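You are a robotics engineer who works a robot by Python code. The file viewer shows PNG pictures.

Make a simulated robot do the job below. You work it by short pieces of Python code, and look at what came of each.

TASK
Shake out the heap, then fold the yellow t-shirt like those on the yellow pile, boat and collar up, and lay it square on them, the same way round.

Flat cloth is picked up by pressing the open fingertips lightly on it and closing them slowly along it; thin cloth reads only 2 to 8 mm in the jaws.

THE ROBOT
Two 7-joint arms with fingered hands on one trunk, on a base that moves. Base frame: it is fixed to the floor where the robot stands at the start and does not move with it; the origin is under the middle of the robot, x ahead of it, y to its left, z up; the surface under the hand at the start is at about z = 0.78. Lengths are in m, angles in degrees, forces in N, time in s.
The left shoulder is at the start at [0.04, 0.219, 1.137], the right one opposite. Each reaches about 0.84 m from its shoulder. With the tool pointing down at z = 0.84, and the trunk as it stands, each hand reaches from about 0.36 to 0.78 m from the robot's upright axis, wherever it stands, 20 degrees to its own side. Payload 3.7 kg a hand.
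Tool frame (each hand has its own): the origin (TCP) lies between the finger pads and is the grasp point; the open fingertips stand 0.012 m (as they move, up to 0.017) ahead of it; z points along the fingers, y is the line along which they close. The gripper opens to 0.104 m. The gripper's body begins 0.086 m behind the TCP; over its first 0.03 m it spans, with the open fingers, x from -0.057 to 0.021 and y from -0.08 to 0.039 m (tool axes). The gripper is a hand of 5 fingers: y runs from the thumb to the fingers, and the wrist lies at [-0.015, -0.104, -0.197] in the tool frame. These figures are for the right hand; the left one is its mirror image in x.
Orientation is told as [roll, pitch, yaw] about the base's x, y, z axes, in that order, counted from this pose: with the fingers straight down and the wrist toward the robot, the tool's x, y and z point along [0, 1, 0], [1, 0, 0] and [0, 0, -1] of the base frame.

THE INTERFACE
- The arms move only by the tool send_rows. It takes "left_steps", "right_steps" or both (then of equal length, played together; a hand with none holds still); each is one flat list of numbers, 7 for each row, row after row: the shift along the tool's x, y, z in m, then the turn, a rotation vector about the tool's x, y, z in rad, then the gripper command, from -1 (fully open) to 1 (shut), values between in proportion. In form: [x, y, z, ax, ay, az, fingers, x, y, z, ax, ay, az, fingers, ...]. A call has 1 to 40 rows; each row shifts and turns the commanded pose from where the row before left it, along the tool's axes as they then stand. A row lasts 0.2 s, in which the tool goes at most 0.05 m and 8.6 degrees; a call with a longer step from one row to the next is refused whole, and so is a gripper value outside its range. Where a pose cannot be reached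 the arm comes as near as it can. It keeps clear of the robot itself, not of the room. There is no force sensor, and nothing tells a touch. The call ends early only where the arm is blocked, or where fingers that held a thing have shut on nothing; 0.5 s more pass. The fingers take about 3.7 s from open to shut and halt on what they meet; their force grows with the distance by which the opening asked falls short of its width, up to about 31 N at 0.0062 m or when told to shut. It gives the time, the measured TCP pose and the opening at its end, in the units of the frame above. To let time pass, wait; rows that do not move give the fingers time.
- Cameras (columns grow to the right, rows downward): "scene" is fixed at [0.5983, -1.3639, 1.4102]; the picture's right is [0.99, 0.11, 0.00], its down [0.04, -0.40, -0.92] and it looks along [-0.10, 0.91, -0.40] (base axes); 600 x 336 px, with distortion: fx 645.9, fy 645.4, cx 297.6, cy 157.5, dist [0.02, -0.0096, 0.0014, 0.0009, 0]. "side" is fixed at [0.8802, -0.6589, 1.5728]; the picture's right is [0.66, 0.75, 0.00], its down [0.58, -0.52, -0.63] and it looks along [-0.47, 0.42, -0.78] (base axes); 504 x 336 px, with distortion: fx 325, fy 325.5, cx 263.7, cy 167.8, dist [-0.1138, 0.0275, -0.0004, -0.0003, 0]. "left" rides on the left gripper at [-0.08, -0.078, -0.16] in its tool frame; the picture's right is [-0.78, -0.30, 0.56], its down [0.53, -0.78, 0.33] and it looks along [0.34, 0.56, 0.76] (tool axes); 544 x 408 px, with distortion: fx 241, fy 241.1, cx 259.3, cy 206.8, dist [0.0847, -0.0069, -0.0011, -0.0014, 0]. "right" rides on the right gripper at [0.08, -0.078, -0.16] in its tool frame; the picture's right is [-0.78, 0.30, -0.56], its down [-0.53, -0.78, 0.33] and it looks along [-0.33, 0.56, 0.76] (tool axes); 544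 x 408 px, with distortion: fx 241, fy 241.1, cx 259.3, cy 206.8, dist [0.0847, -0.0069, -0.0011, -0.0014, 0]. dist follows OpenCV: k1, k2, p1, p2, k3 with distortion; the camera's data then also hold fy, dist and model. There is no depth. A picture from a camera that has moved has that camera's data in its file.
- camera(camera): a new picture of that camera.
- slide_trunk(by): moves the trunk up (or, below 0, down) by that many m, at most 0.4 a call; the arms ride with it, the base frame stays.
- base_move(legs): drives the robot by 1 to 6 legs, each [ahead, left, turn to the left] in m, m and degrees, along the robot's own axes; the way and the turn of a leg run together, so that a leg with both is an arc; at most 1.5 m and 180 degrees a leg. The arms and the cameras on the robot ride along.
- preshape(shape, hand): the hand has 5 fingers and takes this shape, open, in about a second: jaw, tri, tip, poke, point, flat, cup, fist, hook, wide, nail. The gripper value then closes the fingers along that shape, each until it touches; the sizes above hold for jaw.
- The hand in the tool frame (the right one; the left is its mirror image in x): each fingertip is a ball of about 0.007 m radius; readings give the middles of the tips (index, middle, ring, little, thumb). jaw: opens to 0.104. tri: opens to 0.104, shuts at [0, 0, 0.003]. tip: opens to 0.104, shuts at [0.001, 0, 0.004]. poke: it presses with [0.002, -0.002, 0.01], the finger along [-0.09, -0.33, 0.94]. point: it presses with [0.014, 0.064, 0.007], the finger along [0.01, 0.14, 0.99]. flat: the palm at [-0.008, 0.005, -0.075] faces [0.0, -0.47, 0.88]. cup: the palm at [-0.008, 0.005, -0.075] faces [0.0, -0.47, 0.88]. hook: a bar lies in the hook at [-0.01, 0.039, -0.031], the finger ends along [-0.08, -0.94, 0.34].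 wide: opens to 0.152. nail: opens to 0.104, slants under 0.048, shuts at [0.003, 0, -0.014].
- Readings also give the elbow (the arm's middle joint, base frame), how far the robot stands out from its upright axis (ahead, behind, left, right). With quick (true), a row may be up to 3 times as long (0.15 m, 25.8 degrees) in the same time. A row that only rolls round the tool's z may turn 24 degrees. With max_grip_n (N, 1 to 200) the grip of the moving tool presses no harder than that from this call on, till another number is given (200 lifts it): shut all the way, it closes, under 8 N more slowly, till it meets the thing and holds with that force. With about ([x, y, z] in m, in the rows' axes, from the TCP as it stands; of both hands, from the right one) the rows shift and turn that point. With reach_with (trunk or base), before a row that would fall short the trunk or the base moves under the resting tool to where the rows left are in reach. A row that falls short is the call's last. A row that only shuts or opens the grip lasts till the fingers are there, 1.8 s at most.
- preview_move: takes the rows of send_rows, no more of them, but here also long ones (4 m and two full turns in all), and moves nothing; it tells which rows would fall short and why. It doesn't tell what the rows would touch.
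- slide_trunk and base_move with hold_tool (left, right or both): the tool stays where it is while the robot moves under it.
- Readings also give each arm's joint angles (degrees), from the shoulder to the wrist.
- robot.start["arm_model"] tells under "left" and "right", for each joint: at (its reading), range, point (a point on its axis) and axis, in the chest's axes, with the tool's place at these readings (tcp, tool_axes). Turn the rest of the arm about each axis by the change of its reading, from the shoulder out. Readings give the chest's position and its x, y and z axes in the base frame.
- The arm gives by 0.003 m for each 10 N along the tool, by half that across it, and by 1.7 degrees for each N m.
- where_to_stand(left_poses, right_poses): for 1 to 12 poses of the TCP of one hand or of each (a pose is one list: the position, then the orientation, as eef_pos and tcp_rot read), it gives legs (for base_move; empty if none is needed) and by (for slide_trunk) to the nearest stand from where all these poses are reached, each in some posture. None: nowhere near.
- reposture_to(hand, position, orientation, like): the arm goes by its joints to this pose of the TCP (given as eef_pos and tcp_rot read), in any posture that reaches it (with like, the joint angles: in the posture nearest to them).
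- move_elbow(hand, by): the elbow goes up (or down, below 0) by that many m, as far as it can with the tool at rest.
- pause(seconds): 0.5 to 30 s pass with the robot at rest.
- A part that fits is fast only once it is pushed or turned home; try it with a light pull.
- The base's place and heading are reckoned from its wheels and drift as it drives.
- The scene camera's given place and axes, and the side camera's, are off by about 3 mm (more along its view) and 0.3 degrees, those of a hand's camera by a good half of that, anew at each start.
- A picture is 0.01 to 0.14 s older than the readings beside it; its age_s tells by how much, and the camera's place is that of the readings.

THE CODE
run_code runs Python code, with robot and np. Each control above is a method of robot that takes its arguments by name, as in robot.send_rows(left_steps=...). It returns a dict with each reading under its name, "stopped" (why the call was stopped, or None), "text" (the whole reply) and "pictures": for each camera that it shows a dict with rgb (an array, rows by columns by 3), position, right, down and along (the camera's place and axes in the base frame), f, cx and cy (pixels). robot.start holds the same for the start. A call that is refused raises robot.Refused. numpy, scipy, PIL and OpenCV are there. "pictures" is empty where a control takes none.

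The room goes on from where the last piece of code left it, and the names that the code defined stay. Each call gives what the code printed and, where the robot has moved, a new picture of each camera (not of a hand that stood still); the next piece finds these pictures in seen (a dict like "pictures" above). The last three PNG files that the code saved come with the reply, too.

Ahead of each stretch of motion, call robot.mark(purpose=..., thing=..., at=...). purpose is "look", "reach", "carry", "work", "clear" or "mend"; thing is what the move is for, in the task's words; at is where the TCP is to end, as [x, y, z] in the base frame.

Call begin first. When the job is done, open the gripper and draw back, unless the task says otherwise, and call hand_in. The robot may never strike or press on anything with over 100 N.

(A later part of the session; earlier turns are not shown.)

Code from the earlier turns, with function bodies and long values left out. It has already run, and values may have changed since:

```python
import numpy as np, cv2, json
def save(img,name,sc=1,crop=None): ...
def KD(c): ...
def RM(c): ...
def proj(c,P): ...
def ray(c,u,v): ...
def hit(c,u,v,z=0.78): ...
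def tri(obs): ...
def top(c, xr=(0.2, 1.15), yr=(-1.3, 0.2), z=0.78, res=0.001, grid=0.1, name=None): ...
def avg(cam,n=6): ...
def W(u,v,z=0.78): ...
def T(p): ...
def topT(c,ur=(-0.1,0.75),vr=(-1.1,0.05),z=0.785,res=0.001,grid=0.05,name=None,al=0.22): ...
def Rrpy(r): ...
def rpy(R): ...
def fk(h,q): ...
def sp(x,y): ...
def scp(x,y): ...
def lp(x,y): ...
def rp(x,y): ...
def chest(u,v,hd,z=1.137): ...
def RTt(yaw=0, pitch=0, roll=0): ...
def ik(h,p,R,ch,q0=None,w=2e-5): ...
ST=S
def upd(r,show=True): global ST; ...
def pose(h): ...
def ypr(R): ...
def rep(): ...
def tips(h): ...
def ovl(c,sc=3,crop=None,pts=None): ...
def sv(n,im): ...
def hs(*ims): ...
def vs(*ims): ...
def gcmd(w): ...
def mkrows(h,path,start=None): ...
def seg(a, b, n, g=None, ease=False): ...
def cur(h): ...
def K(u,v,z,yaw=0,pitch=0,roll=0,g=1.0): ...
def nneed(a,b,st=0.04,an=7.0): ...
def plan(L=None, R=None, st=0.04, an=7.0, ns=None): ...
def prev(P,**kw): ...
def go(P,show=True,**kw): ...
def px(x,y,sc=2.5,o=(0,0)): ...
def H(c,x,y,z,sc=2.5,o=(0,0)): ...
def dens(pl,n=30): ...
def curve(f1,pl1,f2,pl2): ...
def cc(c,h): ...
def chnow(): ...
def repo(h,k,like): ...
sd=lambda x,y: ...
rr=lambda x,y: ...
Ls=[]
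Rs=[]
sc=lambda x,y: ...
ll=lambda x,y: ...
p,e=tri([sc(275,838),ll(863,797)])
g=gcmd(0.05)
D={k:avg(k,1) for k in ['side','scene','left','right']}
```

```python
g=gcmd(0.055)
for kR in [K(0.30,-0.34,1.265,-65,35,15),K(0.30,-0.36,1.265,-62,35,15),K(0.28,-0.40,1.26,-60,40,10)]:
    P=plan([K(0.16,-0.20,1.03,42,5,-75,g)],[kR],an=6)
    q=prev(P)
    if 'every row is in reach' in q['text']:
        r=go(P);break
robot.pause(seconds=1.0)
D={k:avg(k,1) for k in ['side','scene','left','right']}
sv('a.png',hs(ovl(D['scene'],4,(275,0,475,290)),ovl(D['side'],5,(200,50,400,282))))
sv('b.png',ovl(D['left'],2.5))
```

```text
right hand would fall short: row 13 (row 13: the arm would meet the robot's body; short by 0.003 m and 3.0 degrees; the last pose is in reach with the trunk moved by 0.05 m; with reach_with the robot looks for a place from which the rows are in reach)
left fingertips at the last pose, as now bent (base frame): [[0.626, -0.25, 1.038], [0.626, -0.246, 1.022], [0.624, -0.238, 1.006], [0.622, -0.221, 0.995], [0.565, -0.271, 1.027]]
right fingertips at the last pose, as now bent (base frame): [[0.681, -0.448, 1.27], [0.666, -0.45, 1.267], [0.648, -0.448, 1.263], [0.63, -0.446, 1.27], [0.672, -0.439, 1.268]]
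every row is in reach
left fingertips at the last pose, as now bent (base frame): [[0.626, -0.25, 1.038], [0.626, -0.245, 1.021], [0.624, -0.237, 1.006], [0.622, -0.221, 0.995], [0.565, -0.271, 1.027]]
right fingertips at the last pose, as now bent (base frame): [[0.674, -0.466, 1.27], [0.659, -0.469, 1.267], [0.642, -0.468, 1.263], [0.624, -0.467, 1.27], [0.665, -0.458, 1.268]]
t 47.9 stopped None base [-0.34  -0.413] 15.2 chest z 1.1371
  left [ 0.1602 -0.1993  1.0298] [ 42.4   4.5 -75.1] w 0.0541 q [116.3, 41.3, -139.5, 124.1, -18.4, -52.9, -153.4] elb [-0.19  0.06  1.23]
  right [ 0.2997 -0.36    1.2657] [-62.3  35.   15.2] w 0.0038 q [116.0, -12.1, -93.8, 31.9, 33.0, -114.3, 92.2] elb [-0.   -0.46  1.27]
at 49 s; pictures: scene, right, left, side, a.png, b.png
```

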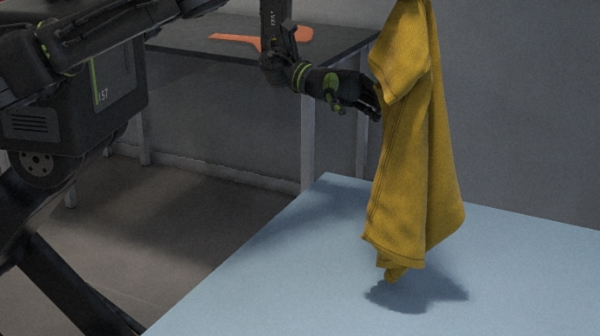

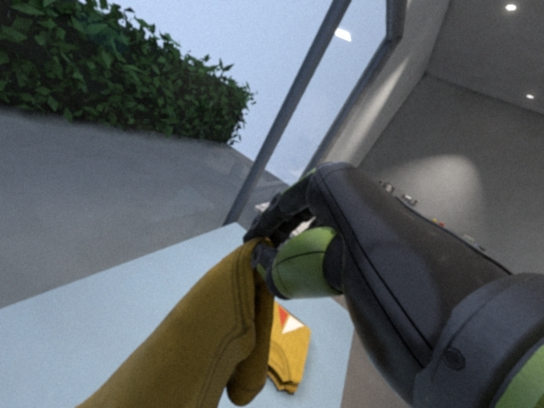

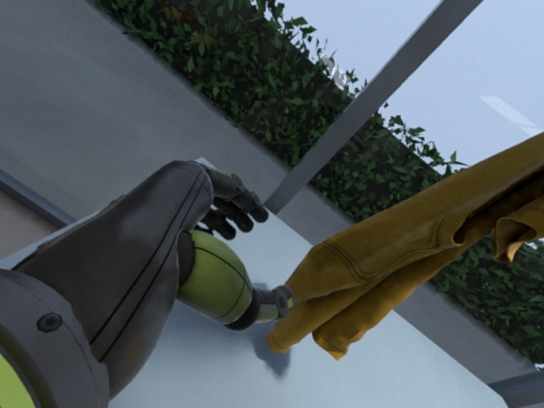

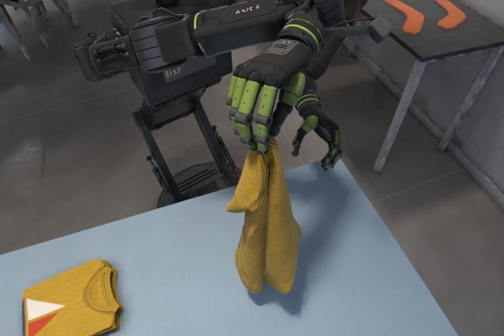

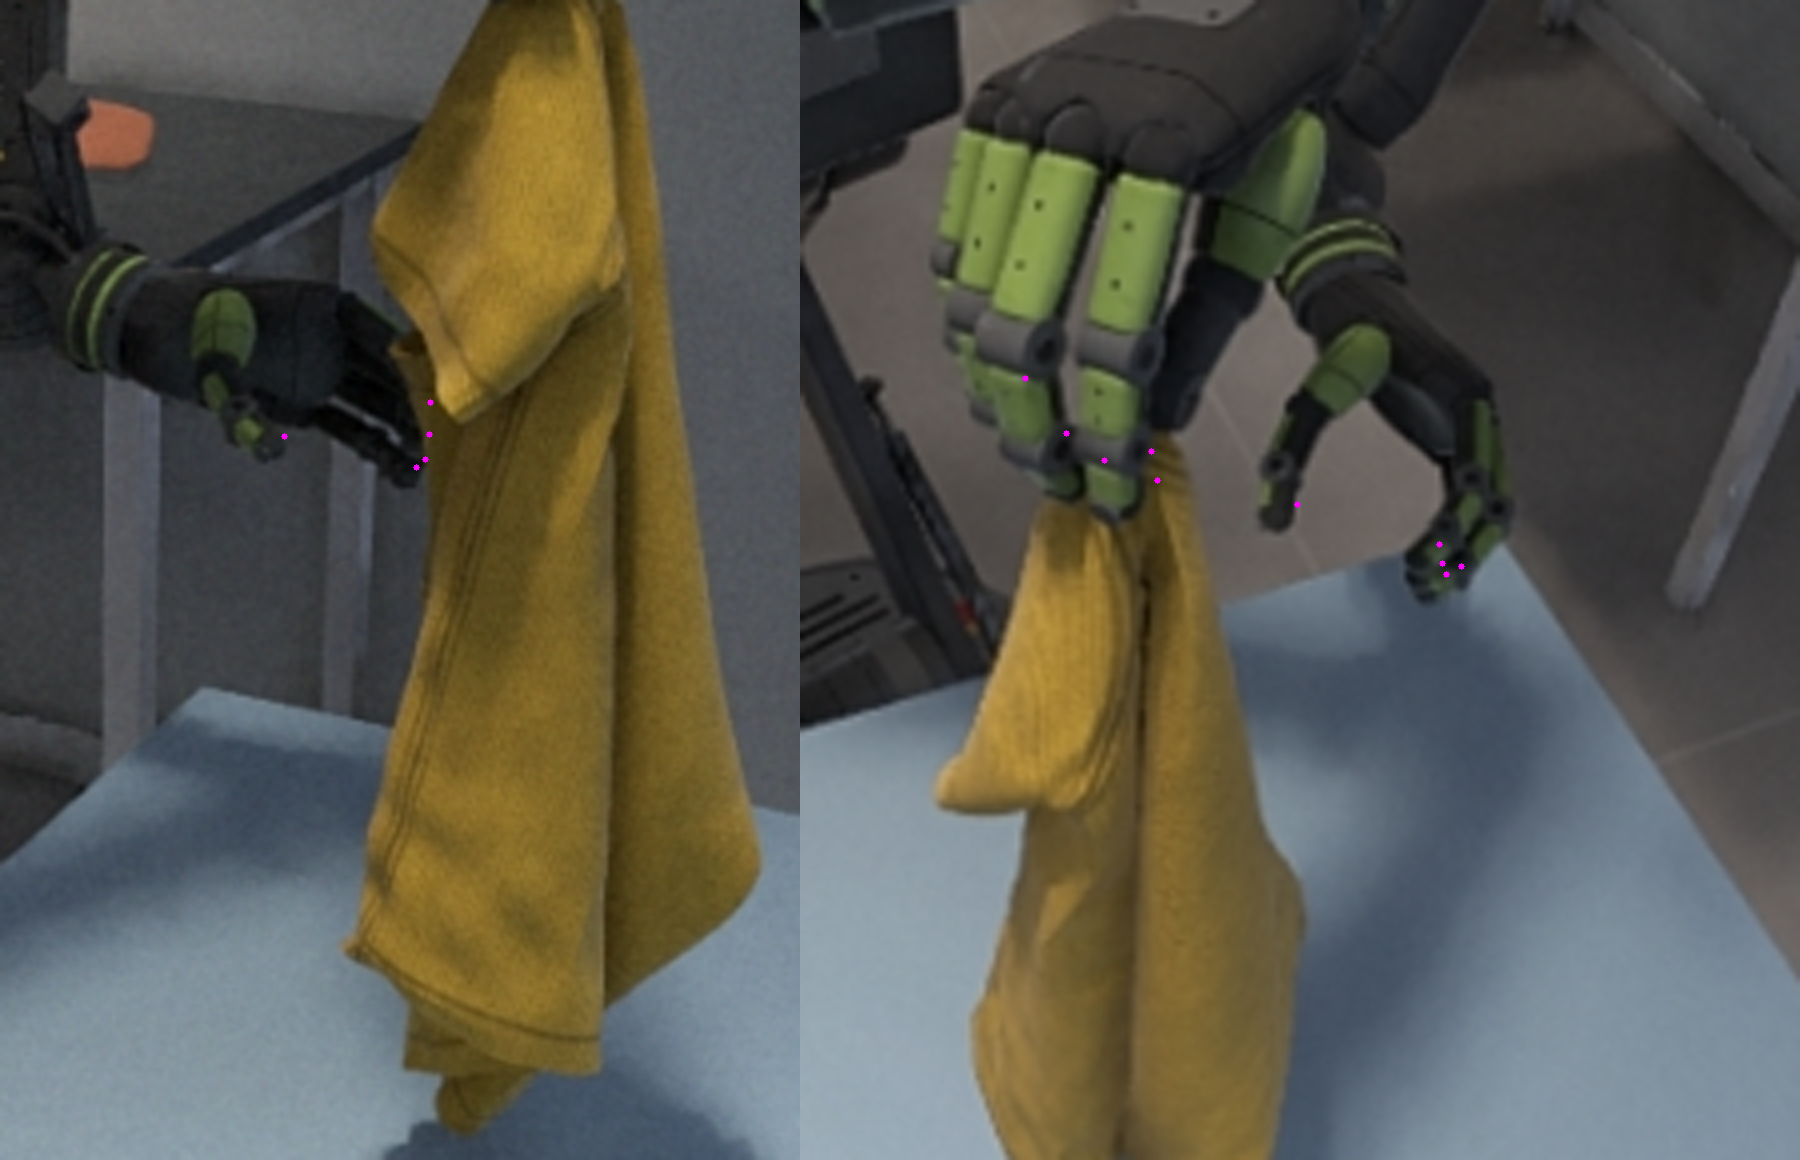

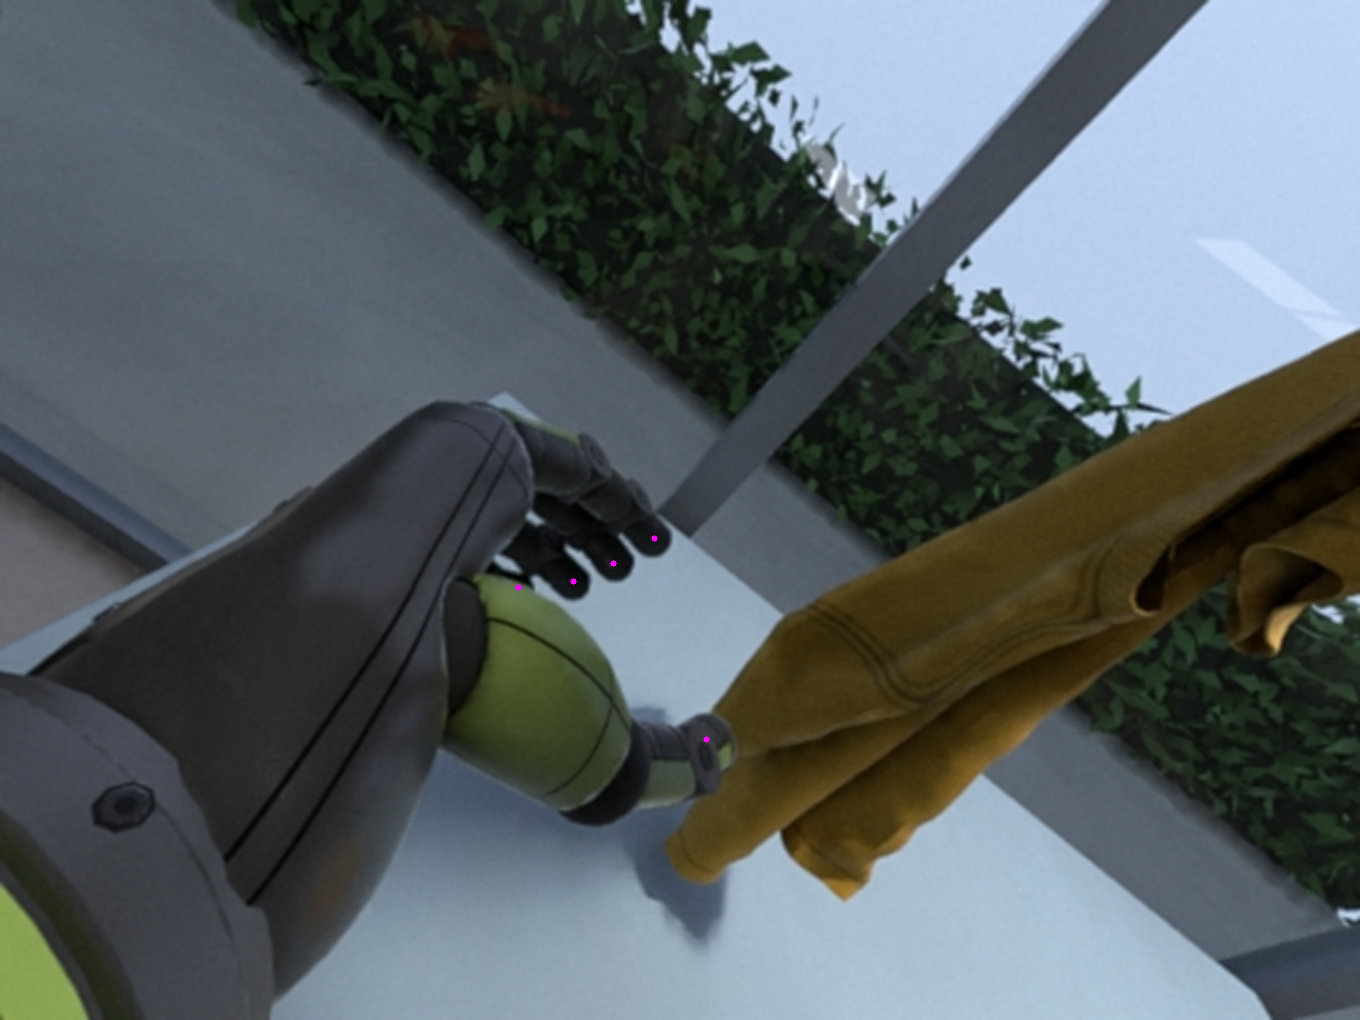

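```python
D={k:avg(k,1) for k in ['side','scene','left','right']}
sv('a.png',hs(ovl(D['scene'],4,(315,0,475,290)),ovl(D['left'],4.5,(270,150,544,380))))
for z in (1.03,1.02,1.01,1.0):
    print(z,H(D['left'],900,705,z),H(D['left'],805,608,z),H(D['left'],860,645,z))
p,e=tri([(D['scene'],*px(395,345,4,(275,0))),(cc(D['left'],'left'),*px(1145,610))]);print(T(p),e)
```

```text
1.03 [ 0.2224 -0.3083  1.03  ] [ 0.2374 -0.2569  1.03  ] [ 0.2434 -0.2886  1.03  ]
1.02 [ 0.242  -0.3218  1.02  ] [ 0.2583 -0.2657  1.02  ] [ 0.2649 -0.3004  1.02  ]
1.01 [ 0.2616 -0.3352  1.01  ] [ 0.2792 -0.2746  1.01  ] [ 0.2864 -0.3121  1.01  ]
1.0 [ 0.2811 -0.3487  1.    ] [ 0.3001 -0.2834  1.    ] [ 0.3078 -0.3238  1.    ]
[ 0.23103475 -0.34525368  1.11586217] [0.0001, 0.0001]
at 49 s; pictures: a.png
```

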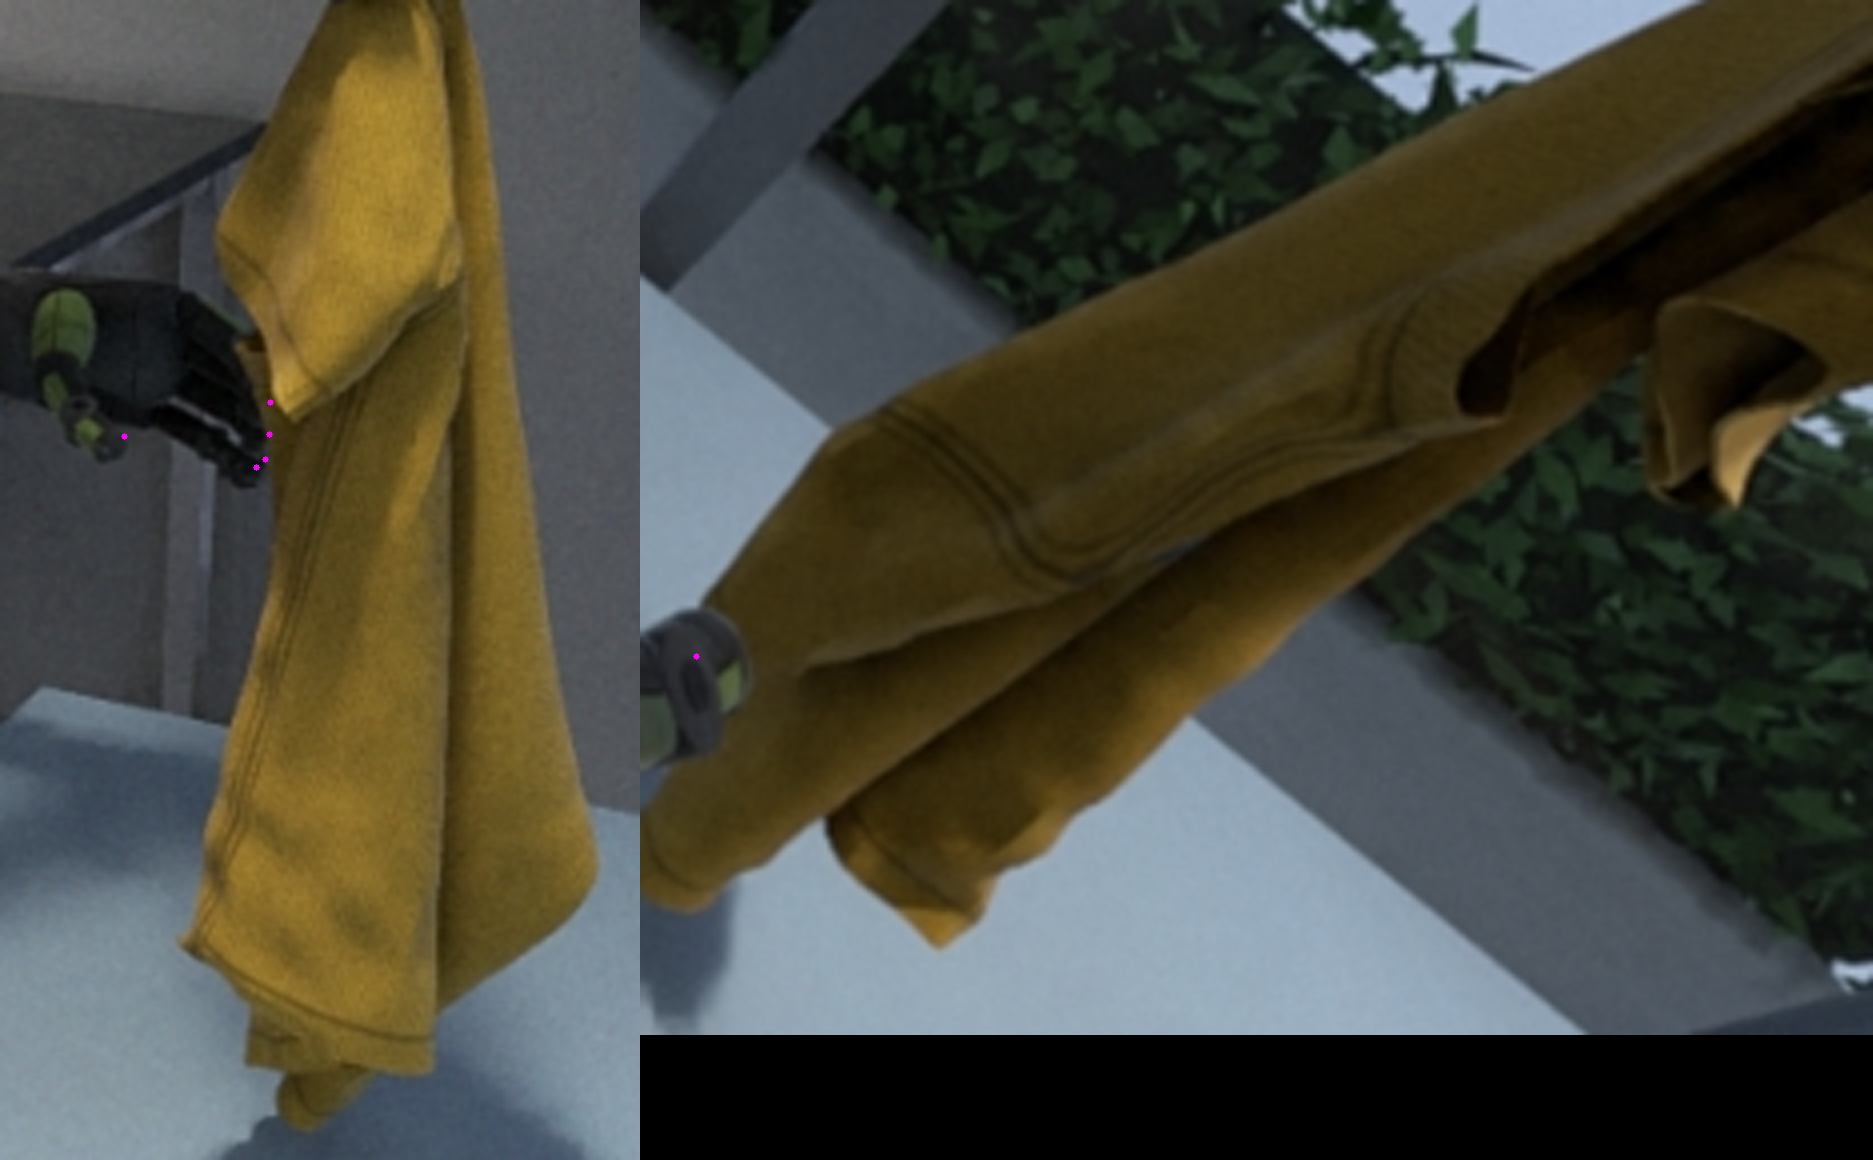

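```python
g=gcmd(0.055)
for (yw,pi,ro) in [(55,5,-75),(65,5,-75),(75,5,-75),(85,5,-75),(70,5,-60),(85,5,-55),(70,-15,-70),(70,20,-70)]:
    a=np.radians(yw-90)
    r=robot.preview_move(left_steps=mkrows('left',plan([K(0.262-0.07*np.cos(a),-0.315-0.07*np.sin(a),1.02,yw,pi,ro,g),K(0.262,-0.315,1.015,yw,pi,ro,g)],None)['left']));print((yw,pi,ro),r['text'].split('\n')[0][:260])
```

```text
(55, 5, -75) every row is in reach
(65, 5, -75) every row is in reach
(75, 5, -75) every row is in reach
(85, 5, -75) every row is in reach
(70, 5, -60) every row is in reach
(85, 5, -55) every row is in reach
(70, -15, -70) every row is in reach
(70, 20, -70) every row is in reach
at 49 s; pictures: scene, side
```

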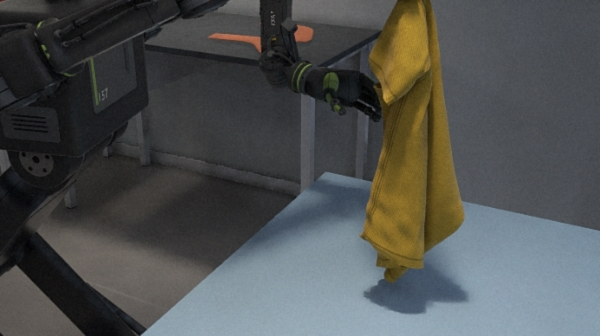

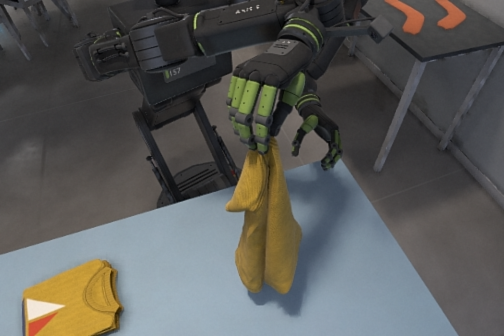

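```python
L1=D['left']
P=plan([K(0.195,-0.318,1.02,85,5,-75,g)],None,st=0.03,an=6)
r=go(P)
D={k:avg(k,1) for k in ['side','scene','left']}
sv('a.png',hs(ovl(D['scene'],4,(275,0,475,290)),ovl(D['side'],5,(200,50,400,282))))
sv('b.png',ovl(D['left'],4,(180,120,544,408)))
```

```text
t 52.2 stopped None base [-0.34  -0.413] 15.2 chest z 1.1364
  left [ 0.195  -0.3188  1.0205] [ 84.8   5.2 -74.9] w 0.0541 q [98.2, -3.5, -114.0, 100.9, 26.2, -112.6, -160.9] elb [-0.05 -0.15  1.17]
  right [ 0.3001 -0.3613  1.2654] [-62.3  34.9  15.1] w 0.0038 q [116.1, -12.3, -93.8, 31.6, 33.0, -114.2, 92.0] elb [-0.   -0.46  1.27]
at 52 s; pictures: scene, left, side, a.png, b.png
```

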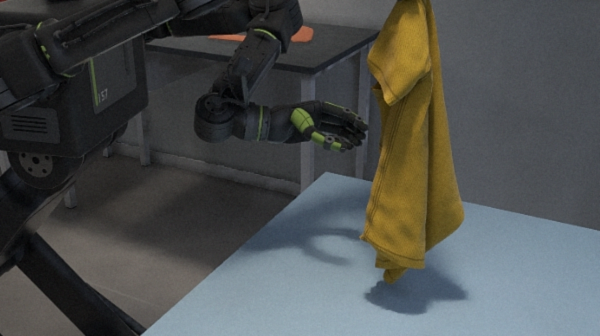

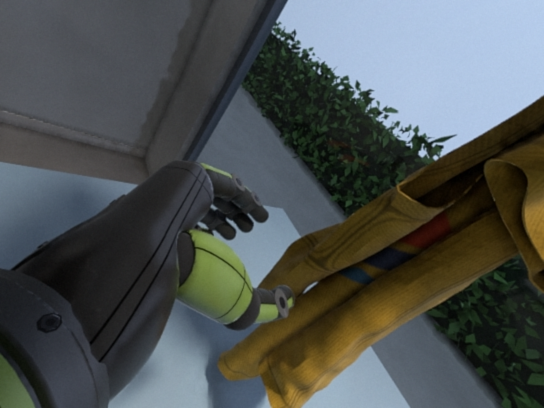

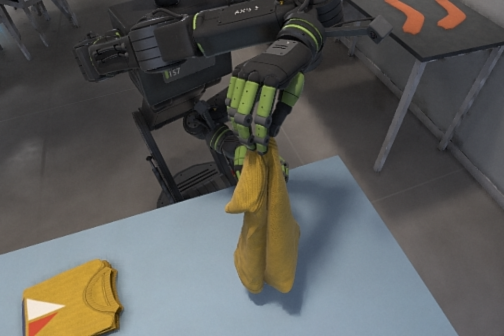

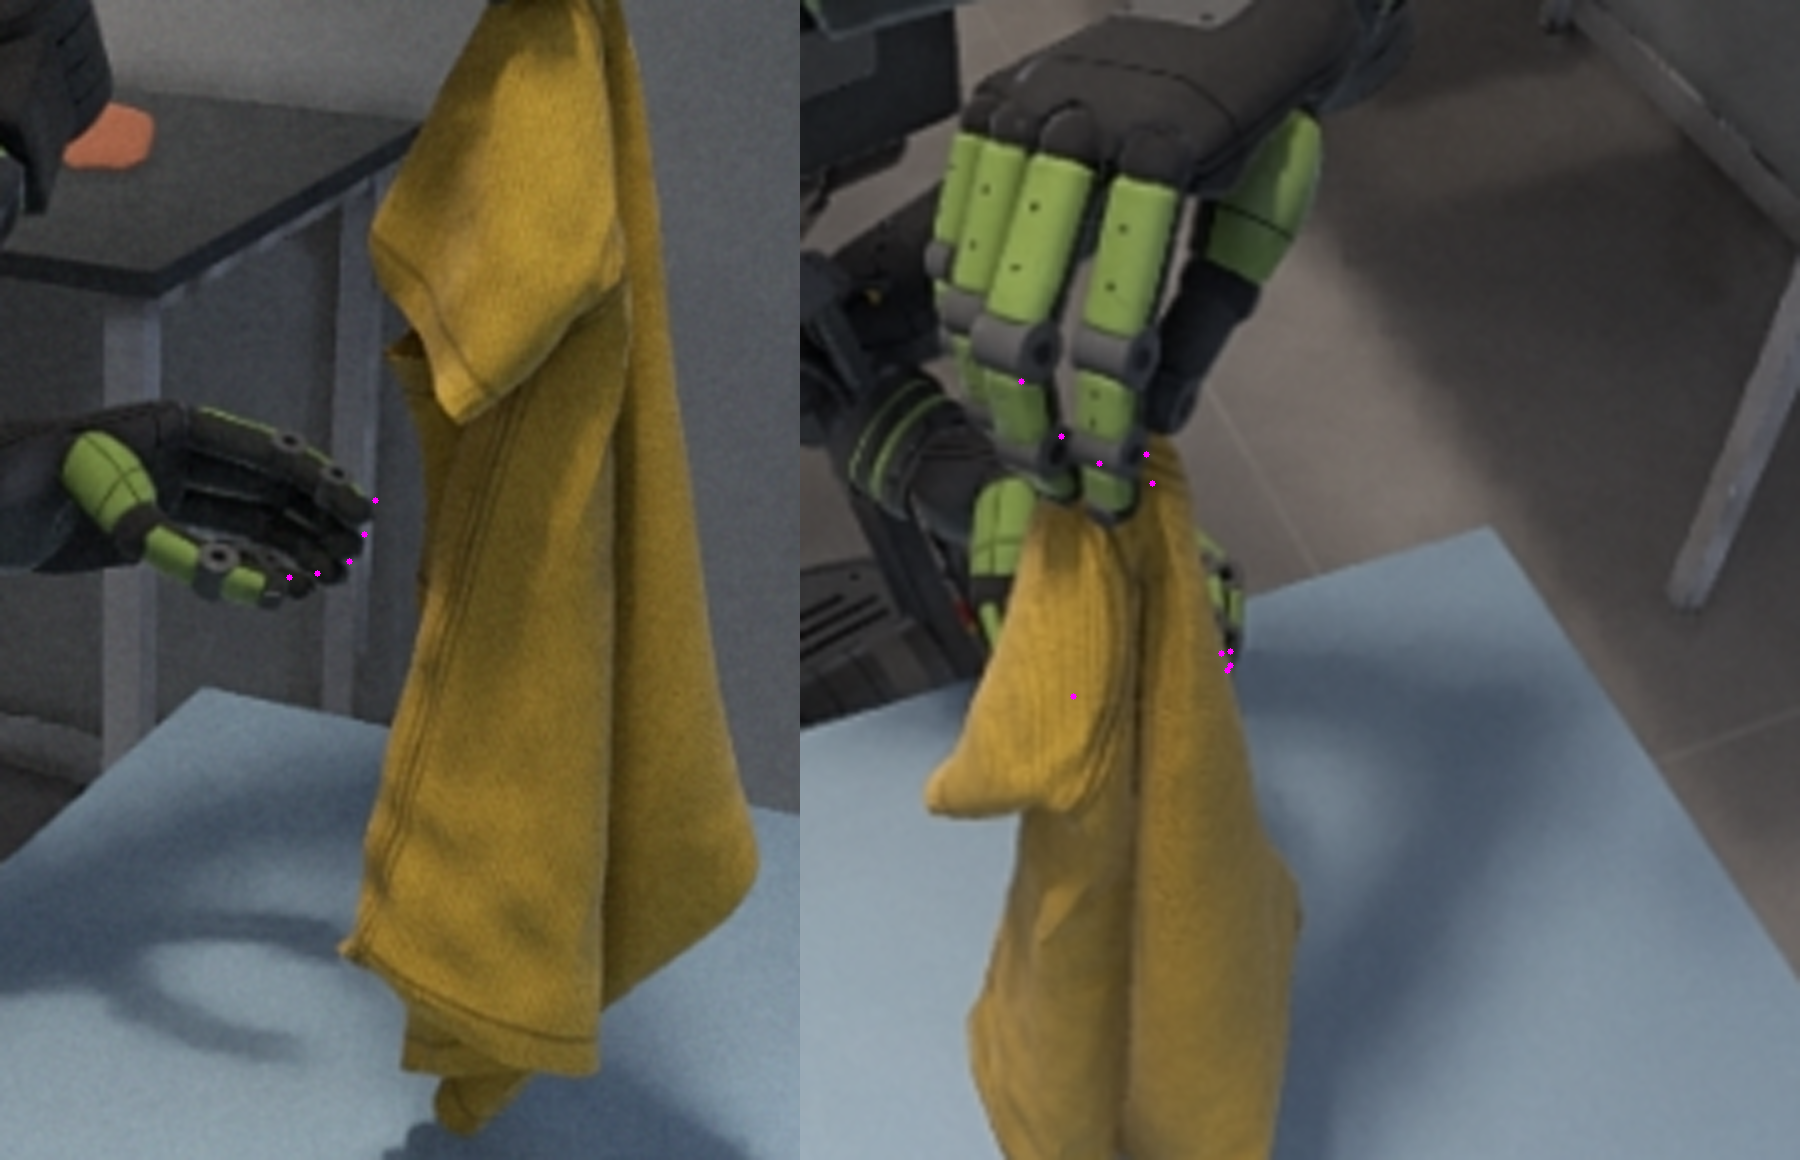

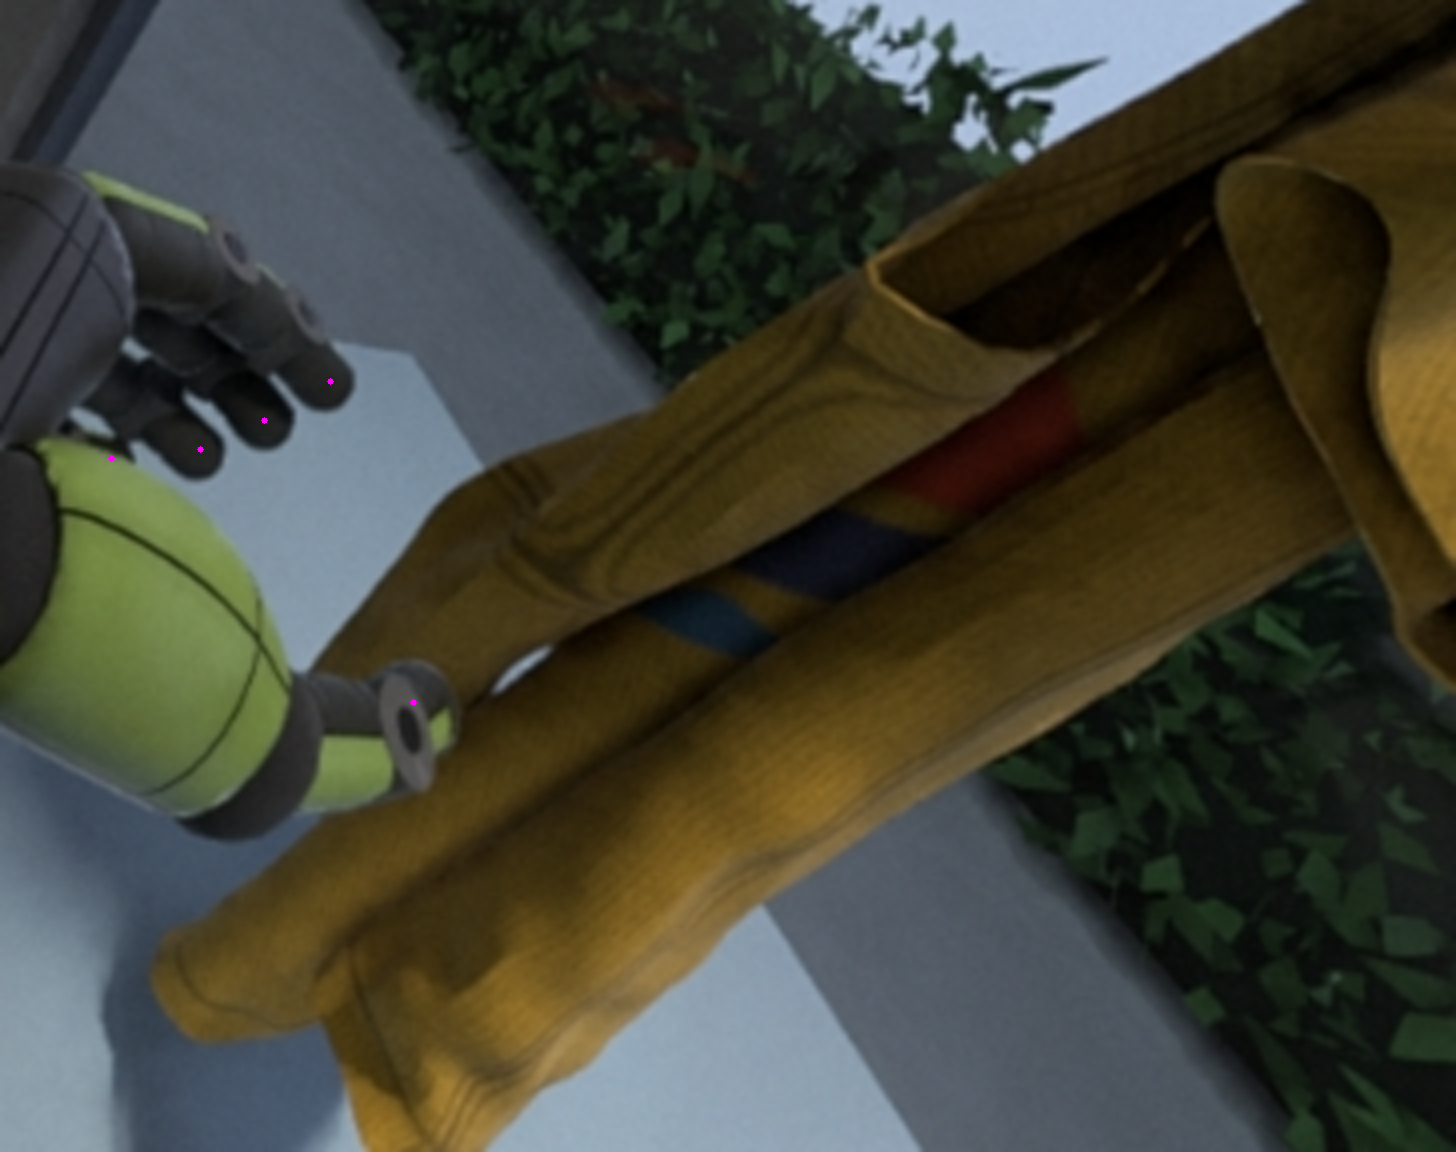

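```python
l1=lambda x,y:(L1,*px(x-640,y,4.5,(270,150)))
l2=lambda x,y:(D['left'],*px(x,y,4,(180,120)))
p,e=tri([l1(1075,582),l2(570,590)]);print('junction',T(p),e)
curve(l2,[(570,590),(515,550),(530,500),(505,468)],l1,[(1085,585),(1040,565),(1010,520),(950,460),(885,408)])
p,e=tri([l1(1385,400),l2(845,335)]);print('neck',T(p),e)
for q in [(610,600),(700,650),(780,720)]:
    print(q,[H(D['left'],*q,z,4,(180,120)).round(3).tolist() for z in (1.02,1.0,0.98)])
print(T(tips('left')[0]),T(tips('left')[4]))
```

```text
junction [ 0.26198779 -0.33691175  1.01898455] [0.0006, 0.0006]
(570, 590) [1021.  536.] [ 0.283 -0.331  1.008] 0.0002
(515, 550) [1040.  565.] [ 0.255 -0.324  1.018] 0.002
(530, 500) [961. 471.] [ 0.285 -0.305  1.012] 0.0002
(505, 468) [966. 476.] [ 0.271 -0.3    1.018] 0.0002
neck [ 0.25296087 -0.33352524  1.10358364] [0.0009, 0.0009]
(610, 600) [[0.276, -0.341, 1.02], [0.316, -0.331, 1.0], [0.356, -0.321, 0.98]]
(700, 650) [[0.302, -0.356, 1.02], [0.347, -0.35, 1.0], [0.392, -0.343, 0.98]]
(780, 720) [[0.317, -0.377, 1.02], [0.365, -0.374, 1.0], [0.412, -0.37, 0.98]]
[ 0.2037649  -0.2866518   1.02856516] [ 0.19448099 -0.35380006  1.01681063]
at 52 s; pictures: none, as the robot has not moved
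```

```python
robot.mark(purpose='reach',thing='left shoulder of the yellow t-shirt',at=W(0.276,-0.329,1.018).tolist())
P=plan([K(0.235,-0.329,1.018,85,5,-75,g),K(0.276,-0.329,1.018,85,5,-75,gcmd(0.048))],None,ns=[2,3])
prev(P)
r=go(P)
sv('a.png',ovl(robot.camera(camera='left')['pictures']['left'],4,(180,120,444,380)))
r=go(plan([K(0.276,-0.329,1.018,85,5,-75,1.0)],None,ns=[8]))
print(ST['left_fingertips'])
sv('b.png',ovl(robot.camera(camera='left')['pictures']['left'],4,(180,120,444,380)))
```

```text
every row is in reach
left fingertips at the last pose, as now bent (base frame): [[0.676, -0.39, 1.026], [0.672, -0.387, 1.009], [0.666, -0.382, 0.994], [0.653, -0.372, 0.983], [0.643, -0.451, 1.014]]
t 53.8 stopped None base [-0.34  -0.413] 15.2 chest z 1.1353
  left [ 0.2759 -0.3294  1.018 ] [ 84.8   4.9 -75.2] w 0.048 q [91.5, -6.7, -108.9, 80.0, 17.7, -100.4, -172.1] elb [-0.04 -0.16  1.14]
  right [ 0.3007 -0.3614  1.2647] [-62.2  34.8  15.1] w 0.0038 q [116.1, -12.3, -93.8, 31.5, 33.0, -114.2, 91.9] elb [-0.   -0.46  1.27]
t 56.9 stopped None base [-0.34  -0.413] 15.2 chest z 1.1354
  left [ 0.2759 -0.3292  1.0175] [ 85.3   4.8 -75.1] w 0.0058 q [91.4, -7.0, -108.8, 79.6, 17.9, -100.6, -172.2] elb [-0.04 -0.17  1.14]
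  right [ 0.3004 -0.3613  1.2655] [-62.3  34.9  15.1] w 0.0038 q [116.2, -12.4, -93.8, 31.4, 33.0, -114.2, 91.9] elb [-0.   -0.46  1.27]
[[-0.0067, 0.0105, 0.0045], [0.0106, 0.0081, 0.0028], [0.0273, 0.0046, 0.0], [0.0415, 0.0081, -0.0115], [0.0003, 0.004, -0.0026]]
at 57 s; pictures: scene, left, side, a.png, b.png
```

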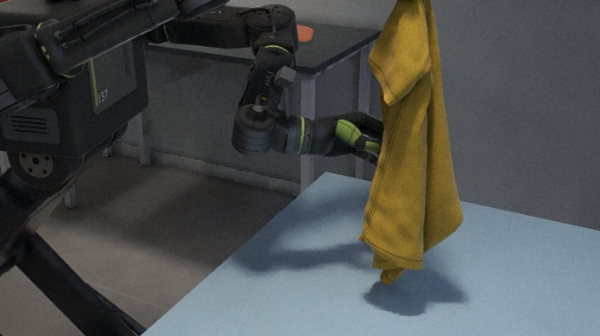

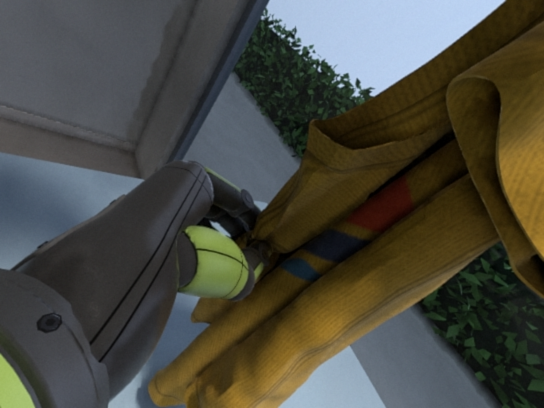

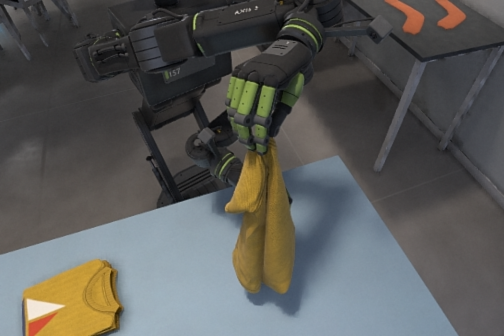

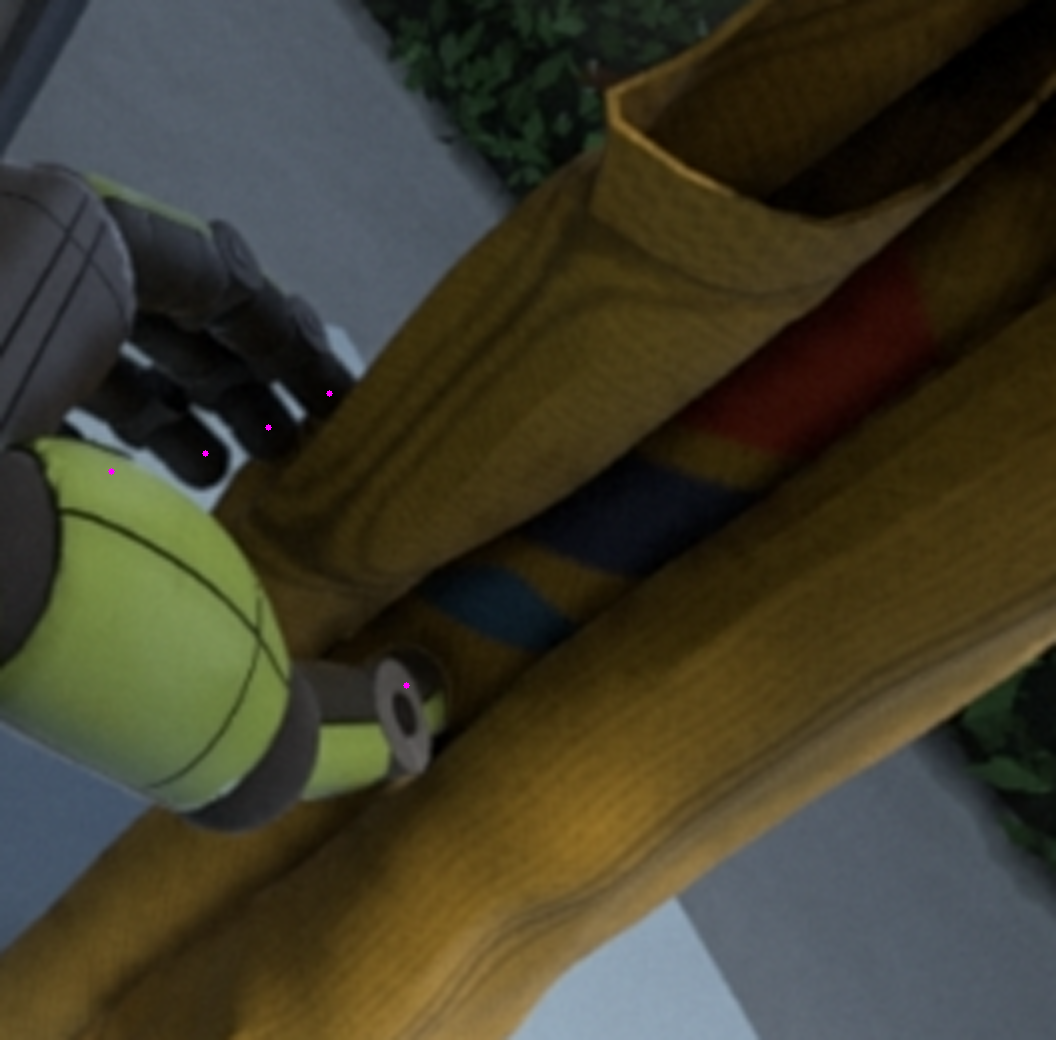

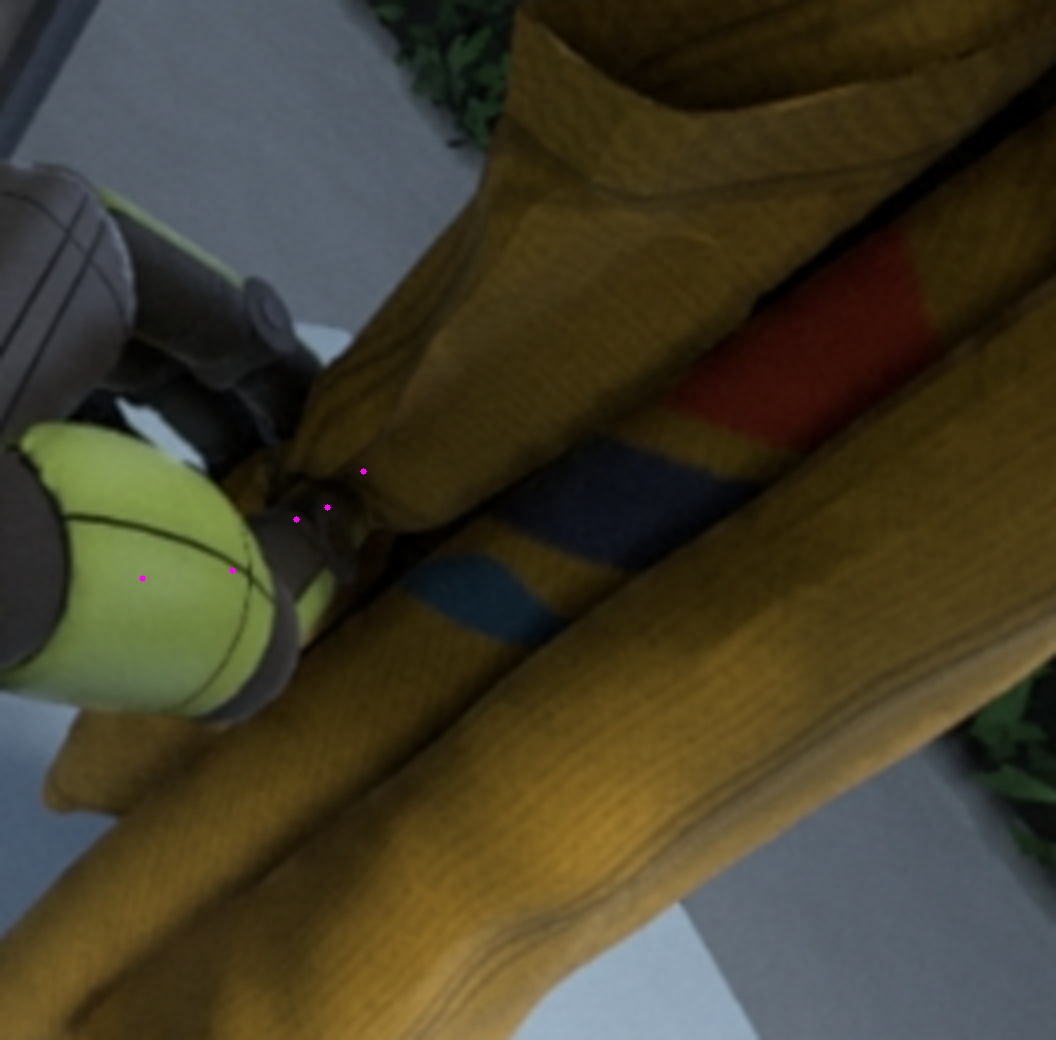

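```python
Ls=[];Rs=[]
pL0=T(pose('left')[0]);pR0=T(pose('right')[0])
for s,yl,pl,rl,yr in ((0.25,55,5,-75,-35),(0.5,25,10,-62,-10),(0.75,10,25,-35,10),(1.0,10,40,0,18)):
    pr=pR0+(np.array([0.263,-0.422,1.24])-pR0)*s
    a=np.radians(9+81*s**1.2); az=np.radians(127-22*s)
    pl_=pr+0.247*np.array([np.sin(a)*np.cos(az),np.sin(a)*np.sin(az),-np.cos(a)])
    Ls.append(K(*pl_,yl,pl,rl)); Rs.append(K(*pr,yr,35+5*s,15-15*s))
P=plan(Ls,Rs,st=0.03,an=6.5)
q=prev(P)
if 'every row is in reach' in q['text']:
    robot.mark(purpose='work',thing='shake out the yellow t-shirt',at=Ls[-1][0].tolist())
    r=go(P)
```

```text
left hand would fall short: row 15, 16, 17, 18, 19, 20, 21 (row 15: joint 3, 7 at its end (1 is at the shoulder); short by 0.018 m and 7.0 degrees; the last pose is in reach with the trunk moved by 0.05 m; with reach_with the robot looks for a place from which the rows are in reach)
left fingertips at the last pose, as now bent (base frame): [[0.647, -0.266, 1.245], [0.648, -0.246, 1.244], [0.644, -0.229, 1.244], [0.641, -0.212, 1.254], [0.638, -0.256, 1.246]]
right fingertips at the last pose, as now bent (base frame): [[0.622, -0.495, 1.244], [0.621, -0.511, 1.245], [0.614, -0.528, 1.244], [0.606, -0.542, 1.254], [0.612, -0.501, 1.244]]
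at 58 s; pictures: scene, left, side
```

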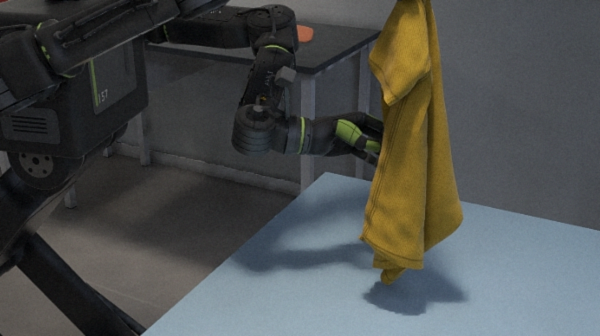

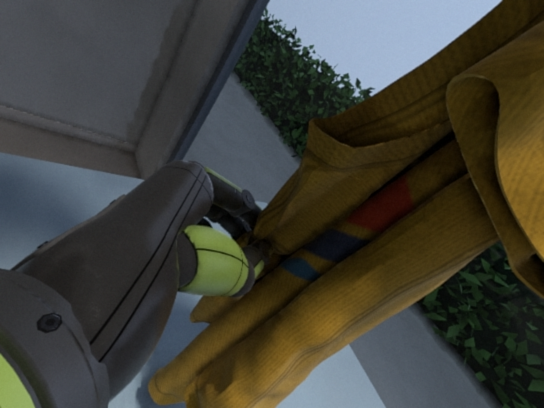

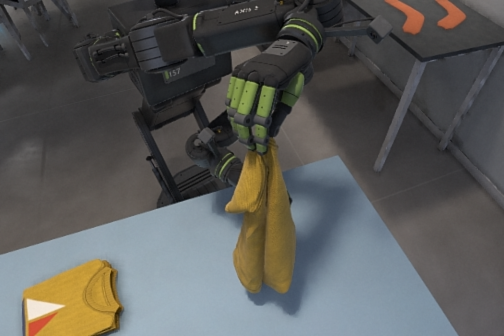

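```python
def mk(var):
    Ls=[];Rs=[]
    for s,a,az,yl,pl,rl,yr in var:
        pr=pR0+(np.array([0.263,-0.422,1.24])-pR0)*s
        a=np.radians(a); az=np.radians(az)
        pl_=pr+0.247*np.array([np.sin(a)*np.cos(az),np.sin(a)*np.sin(az),-np.cos(a)])
        Ls.append(K(*pl_,yl,pl,rl)); Rs.append(K(*pr,yr,35+5*s,15-15*s))
    return Ls,Rs
V=[[(.25,25,125,45,5,-75,-35),(.5,38,115,5,10,-62,-10),(.75,62,110,0,25,-32,10),(1,90,105,10,40,0,18)],
   [(.25,25,125,45,5,-75,-35),(.5,38,115,-10,10,-62,-10),(.75,62,110,-10,25,-32,10),(1,90,105,10,40,0,18)],
   [(.25,25,125,40,5,-75,-35),(.5,38,115,-5,10,-70,-10),(.75,62,110,-20,25,-40,10),(1,90,105,5,40,0,18)],
   [(.25,25,125,45,5,-65,-35),(.5,38,115,5,0,-45,-10),(.75,62,110,-5,15,-20,10),(1,90,105,10,40,0,18)]]
ok=None
for v in V:
    Ls,Rs=mk(v);P=plan(Ls,Rs,st=0.035,an=7)
    t=robot.preview_move(**{h+'_steps':mkrows(h,P[h]) for h in P})['text'].split('\n')[0];print(len(P['left']),t[:250])
    if 'every row' in t and ok is None: ok=P
if ok is not None:
    robot.mark(purpose='work',thing='shake out the yellow t-shirt',at=ok['left'][-1][0].tolist())
    r=go(ok)
```

```text
23 every row is in reach
26 every row is in reach
28 left hand would fall short: row 24, 25 (row 24: joint 3, 5 at its end (1 is at the shoulder); short by 0.004 m and 2.0 degrees; another posture of the arm reaches the last pose; with reach_with the robot looks for a place from which the rows are in r
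24 every row is in reach
t 65.0 stopped None base [-0.34  -0.413] 15.2 chest z 1.1366
  left [ 0.1993 -0.1839  1.2418] [ 9.7 39.8  0.4] w 0.0022 q [135.4, 32.8, -109.7, 106.3, -128.9, 61.0, -94.6] elb [-0.21  0.01  1.33]
  right [ 0.2622 -0.4218  1.2393] [18.3 39.8 -0.1] w 0.0038 q [114.2, 47.7, -83.2, 110.3, 45.8, -70.1, 66.4] elb [ 0.01 -0.77  1.23]
at 65 s; pictures: scene, right, left, side
```

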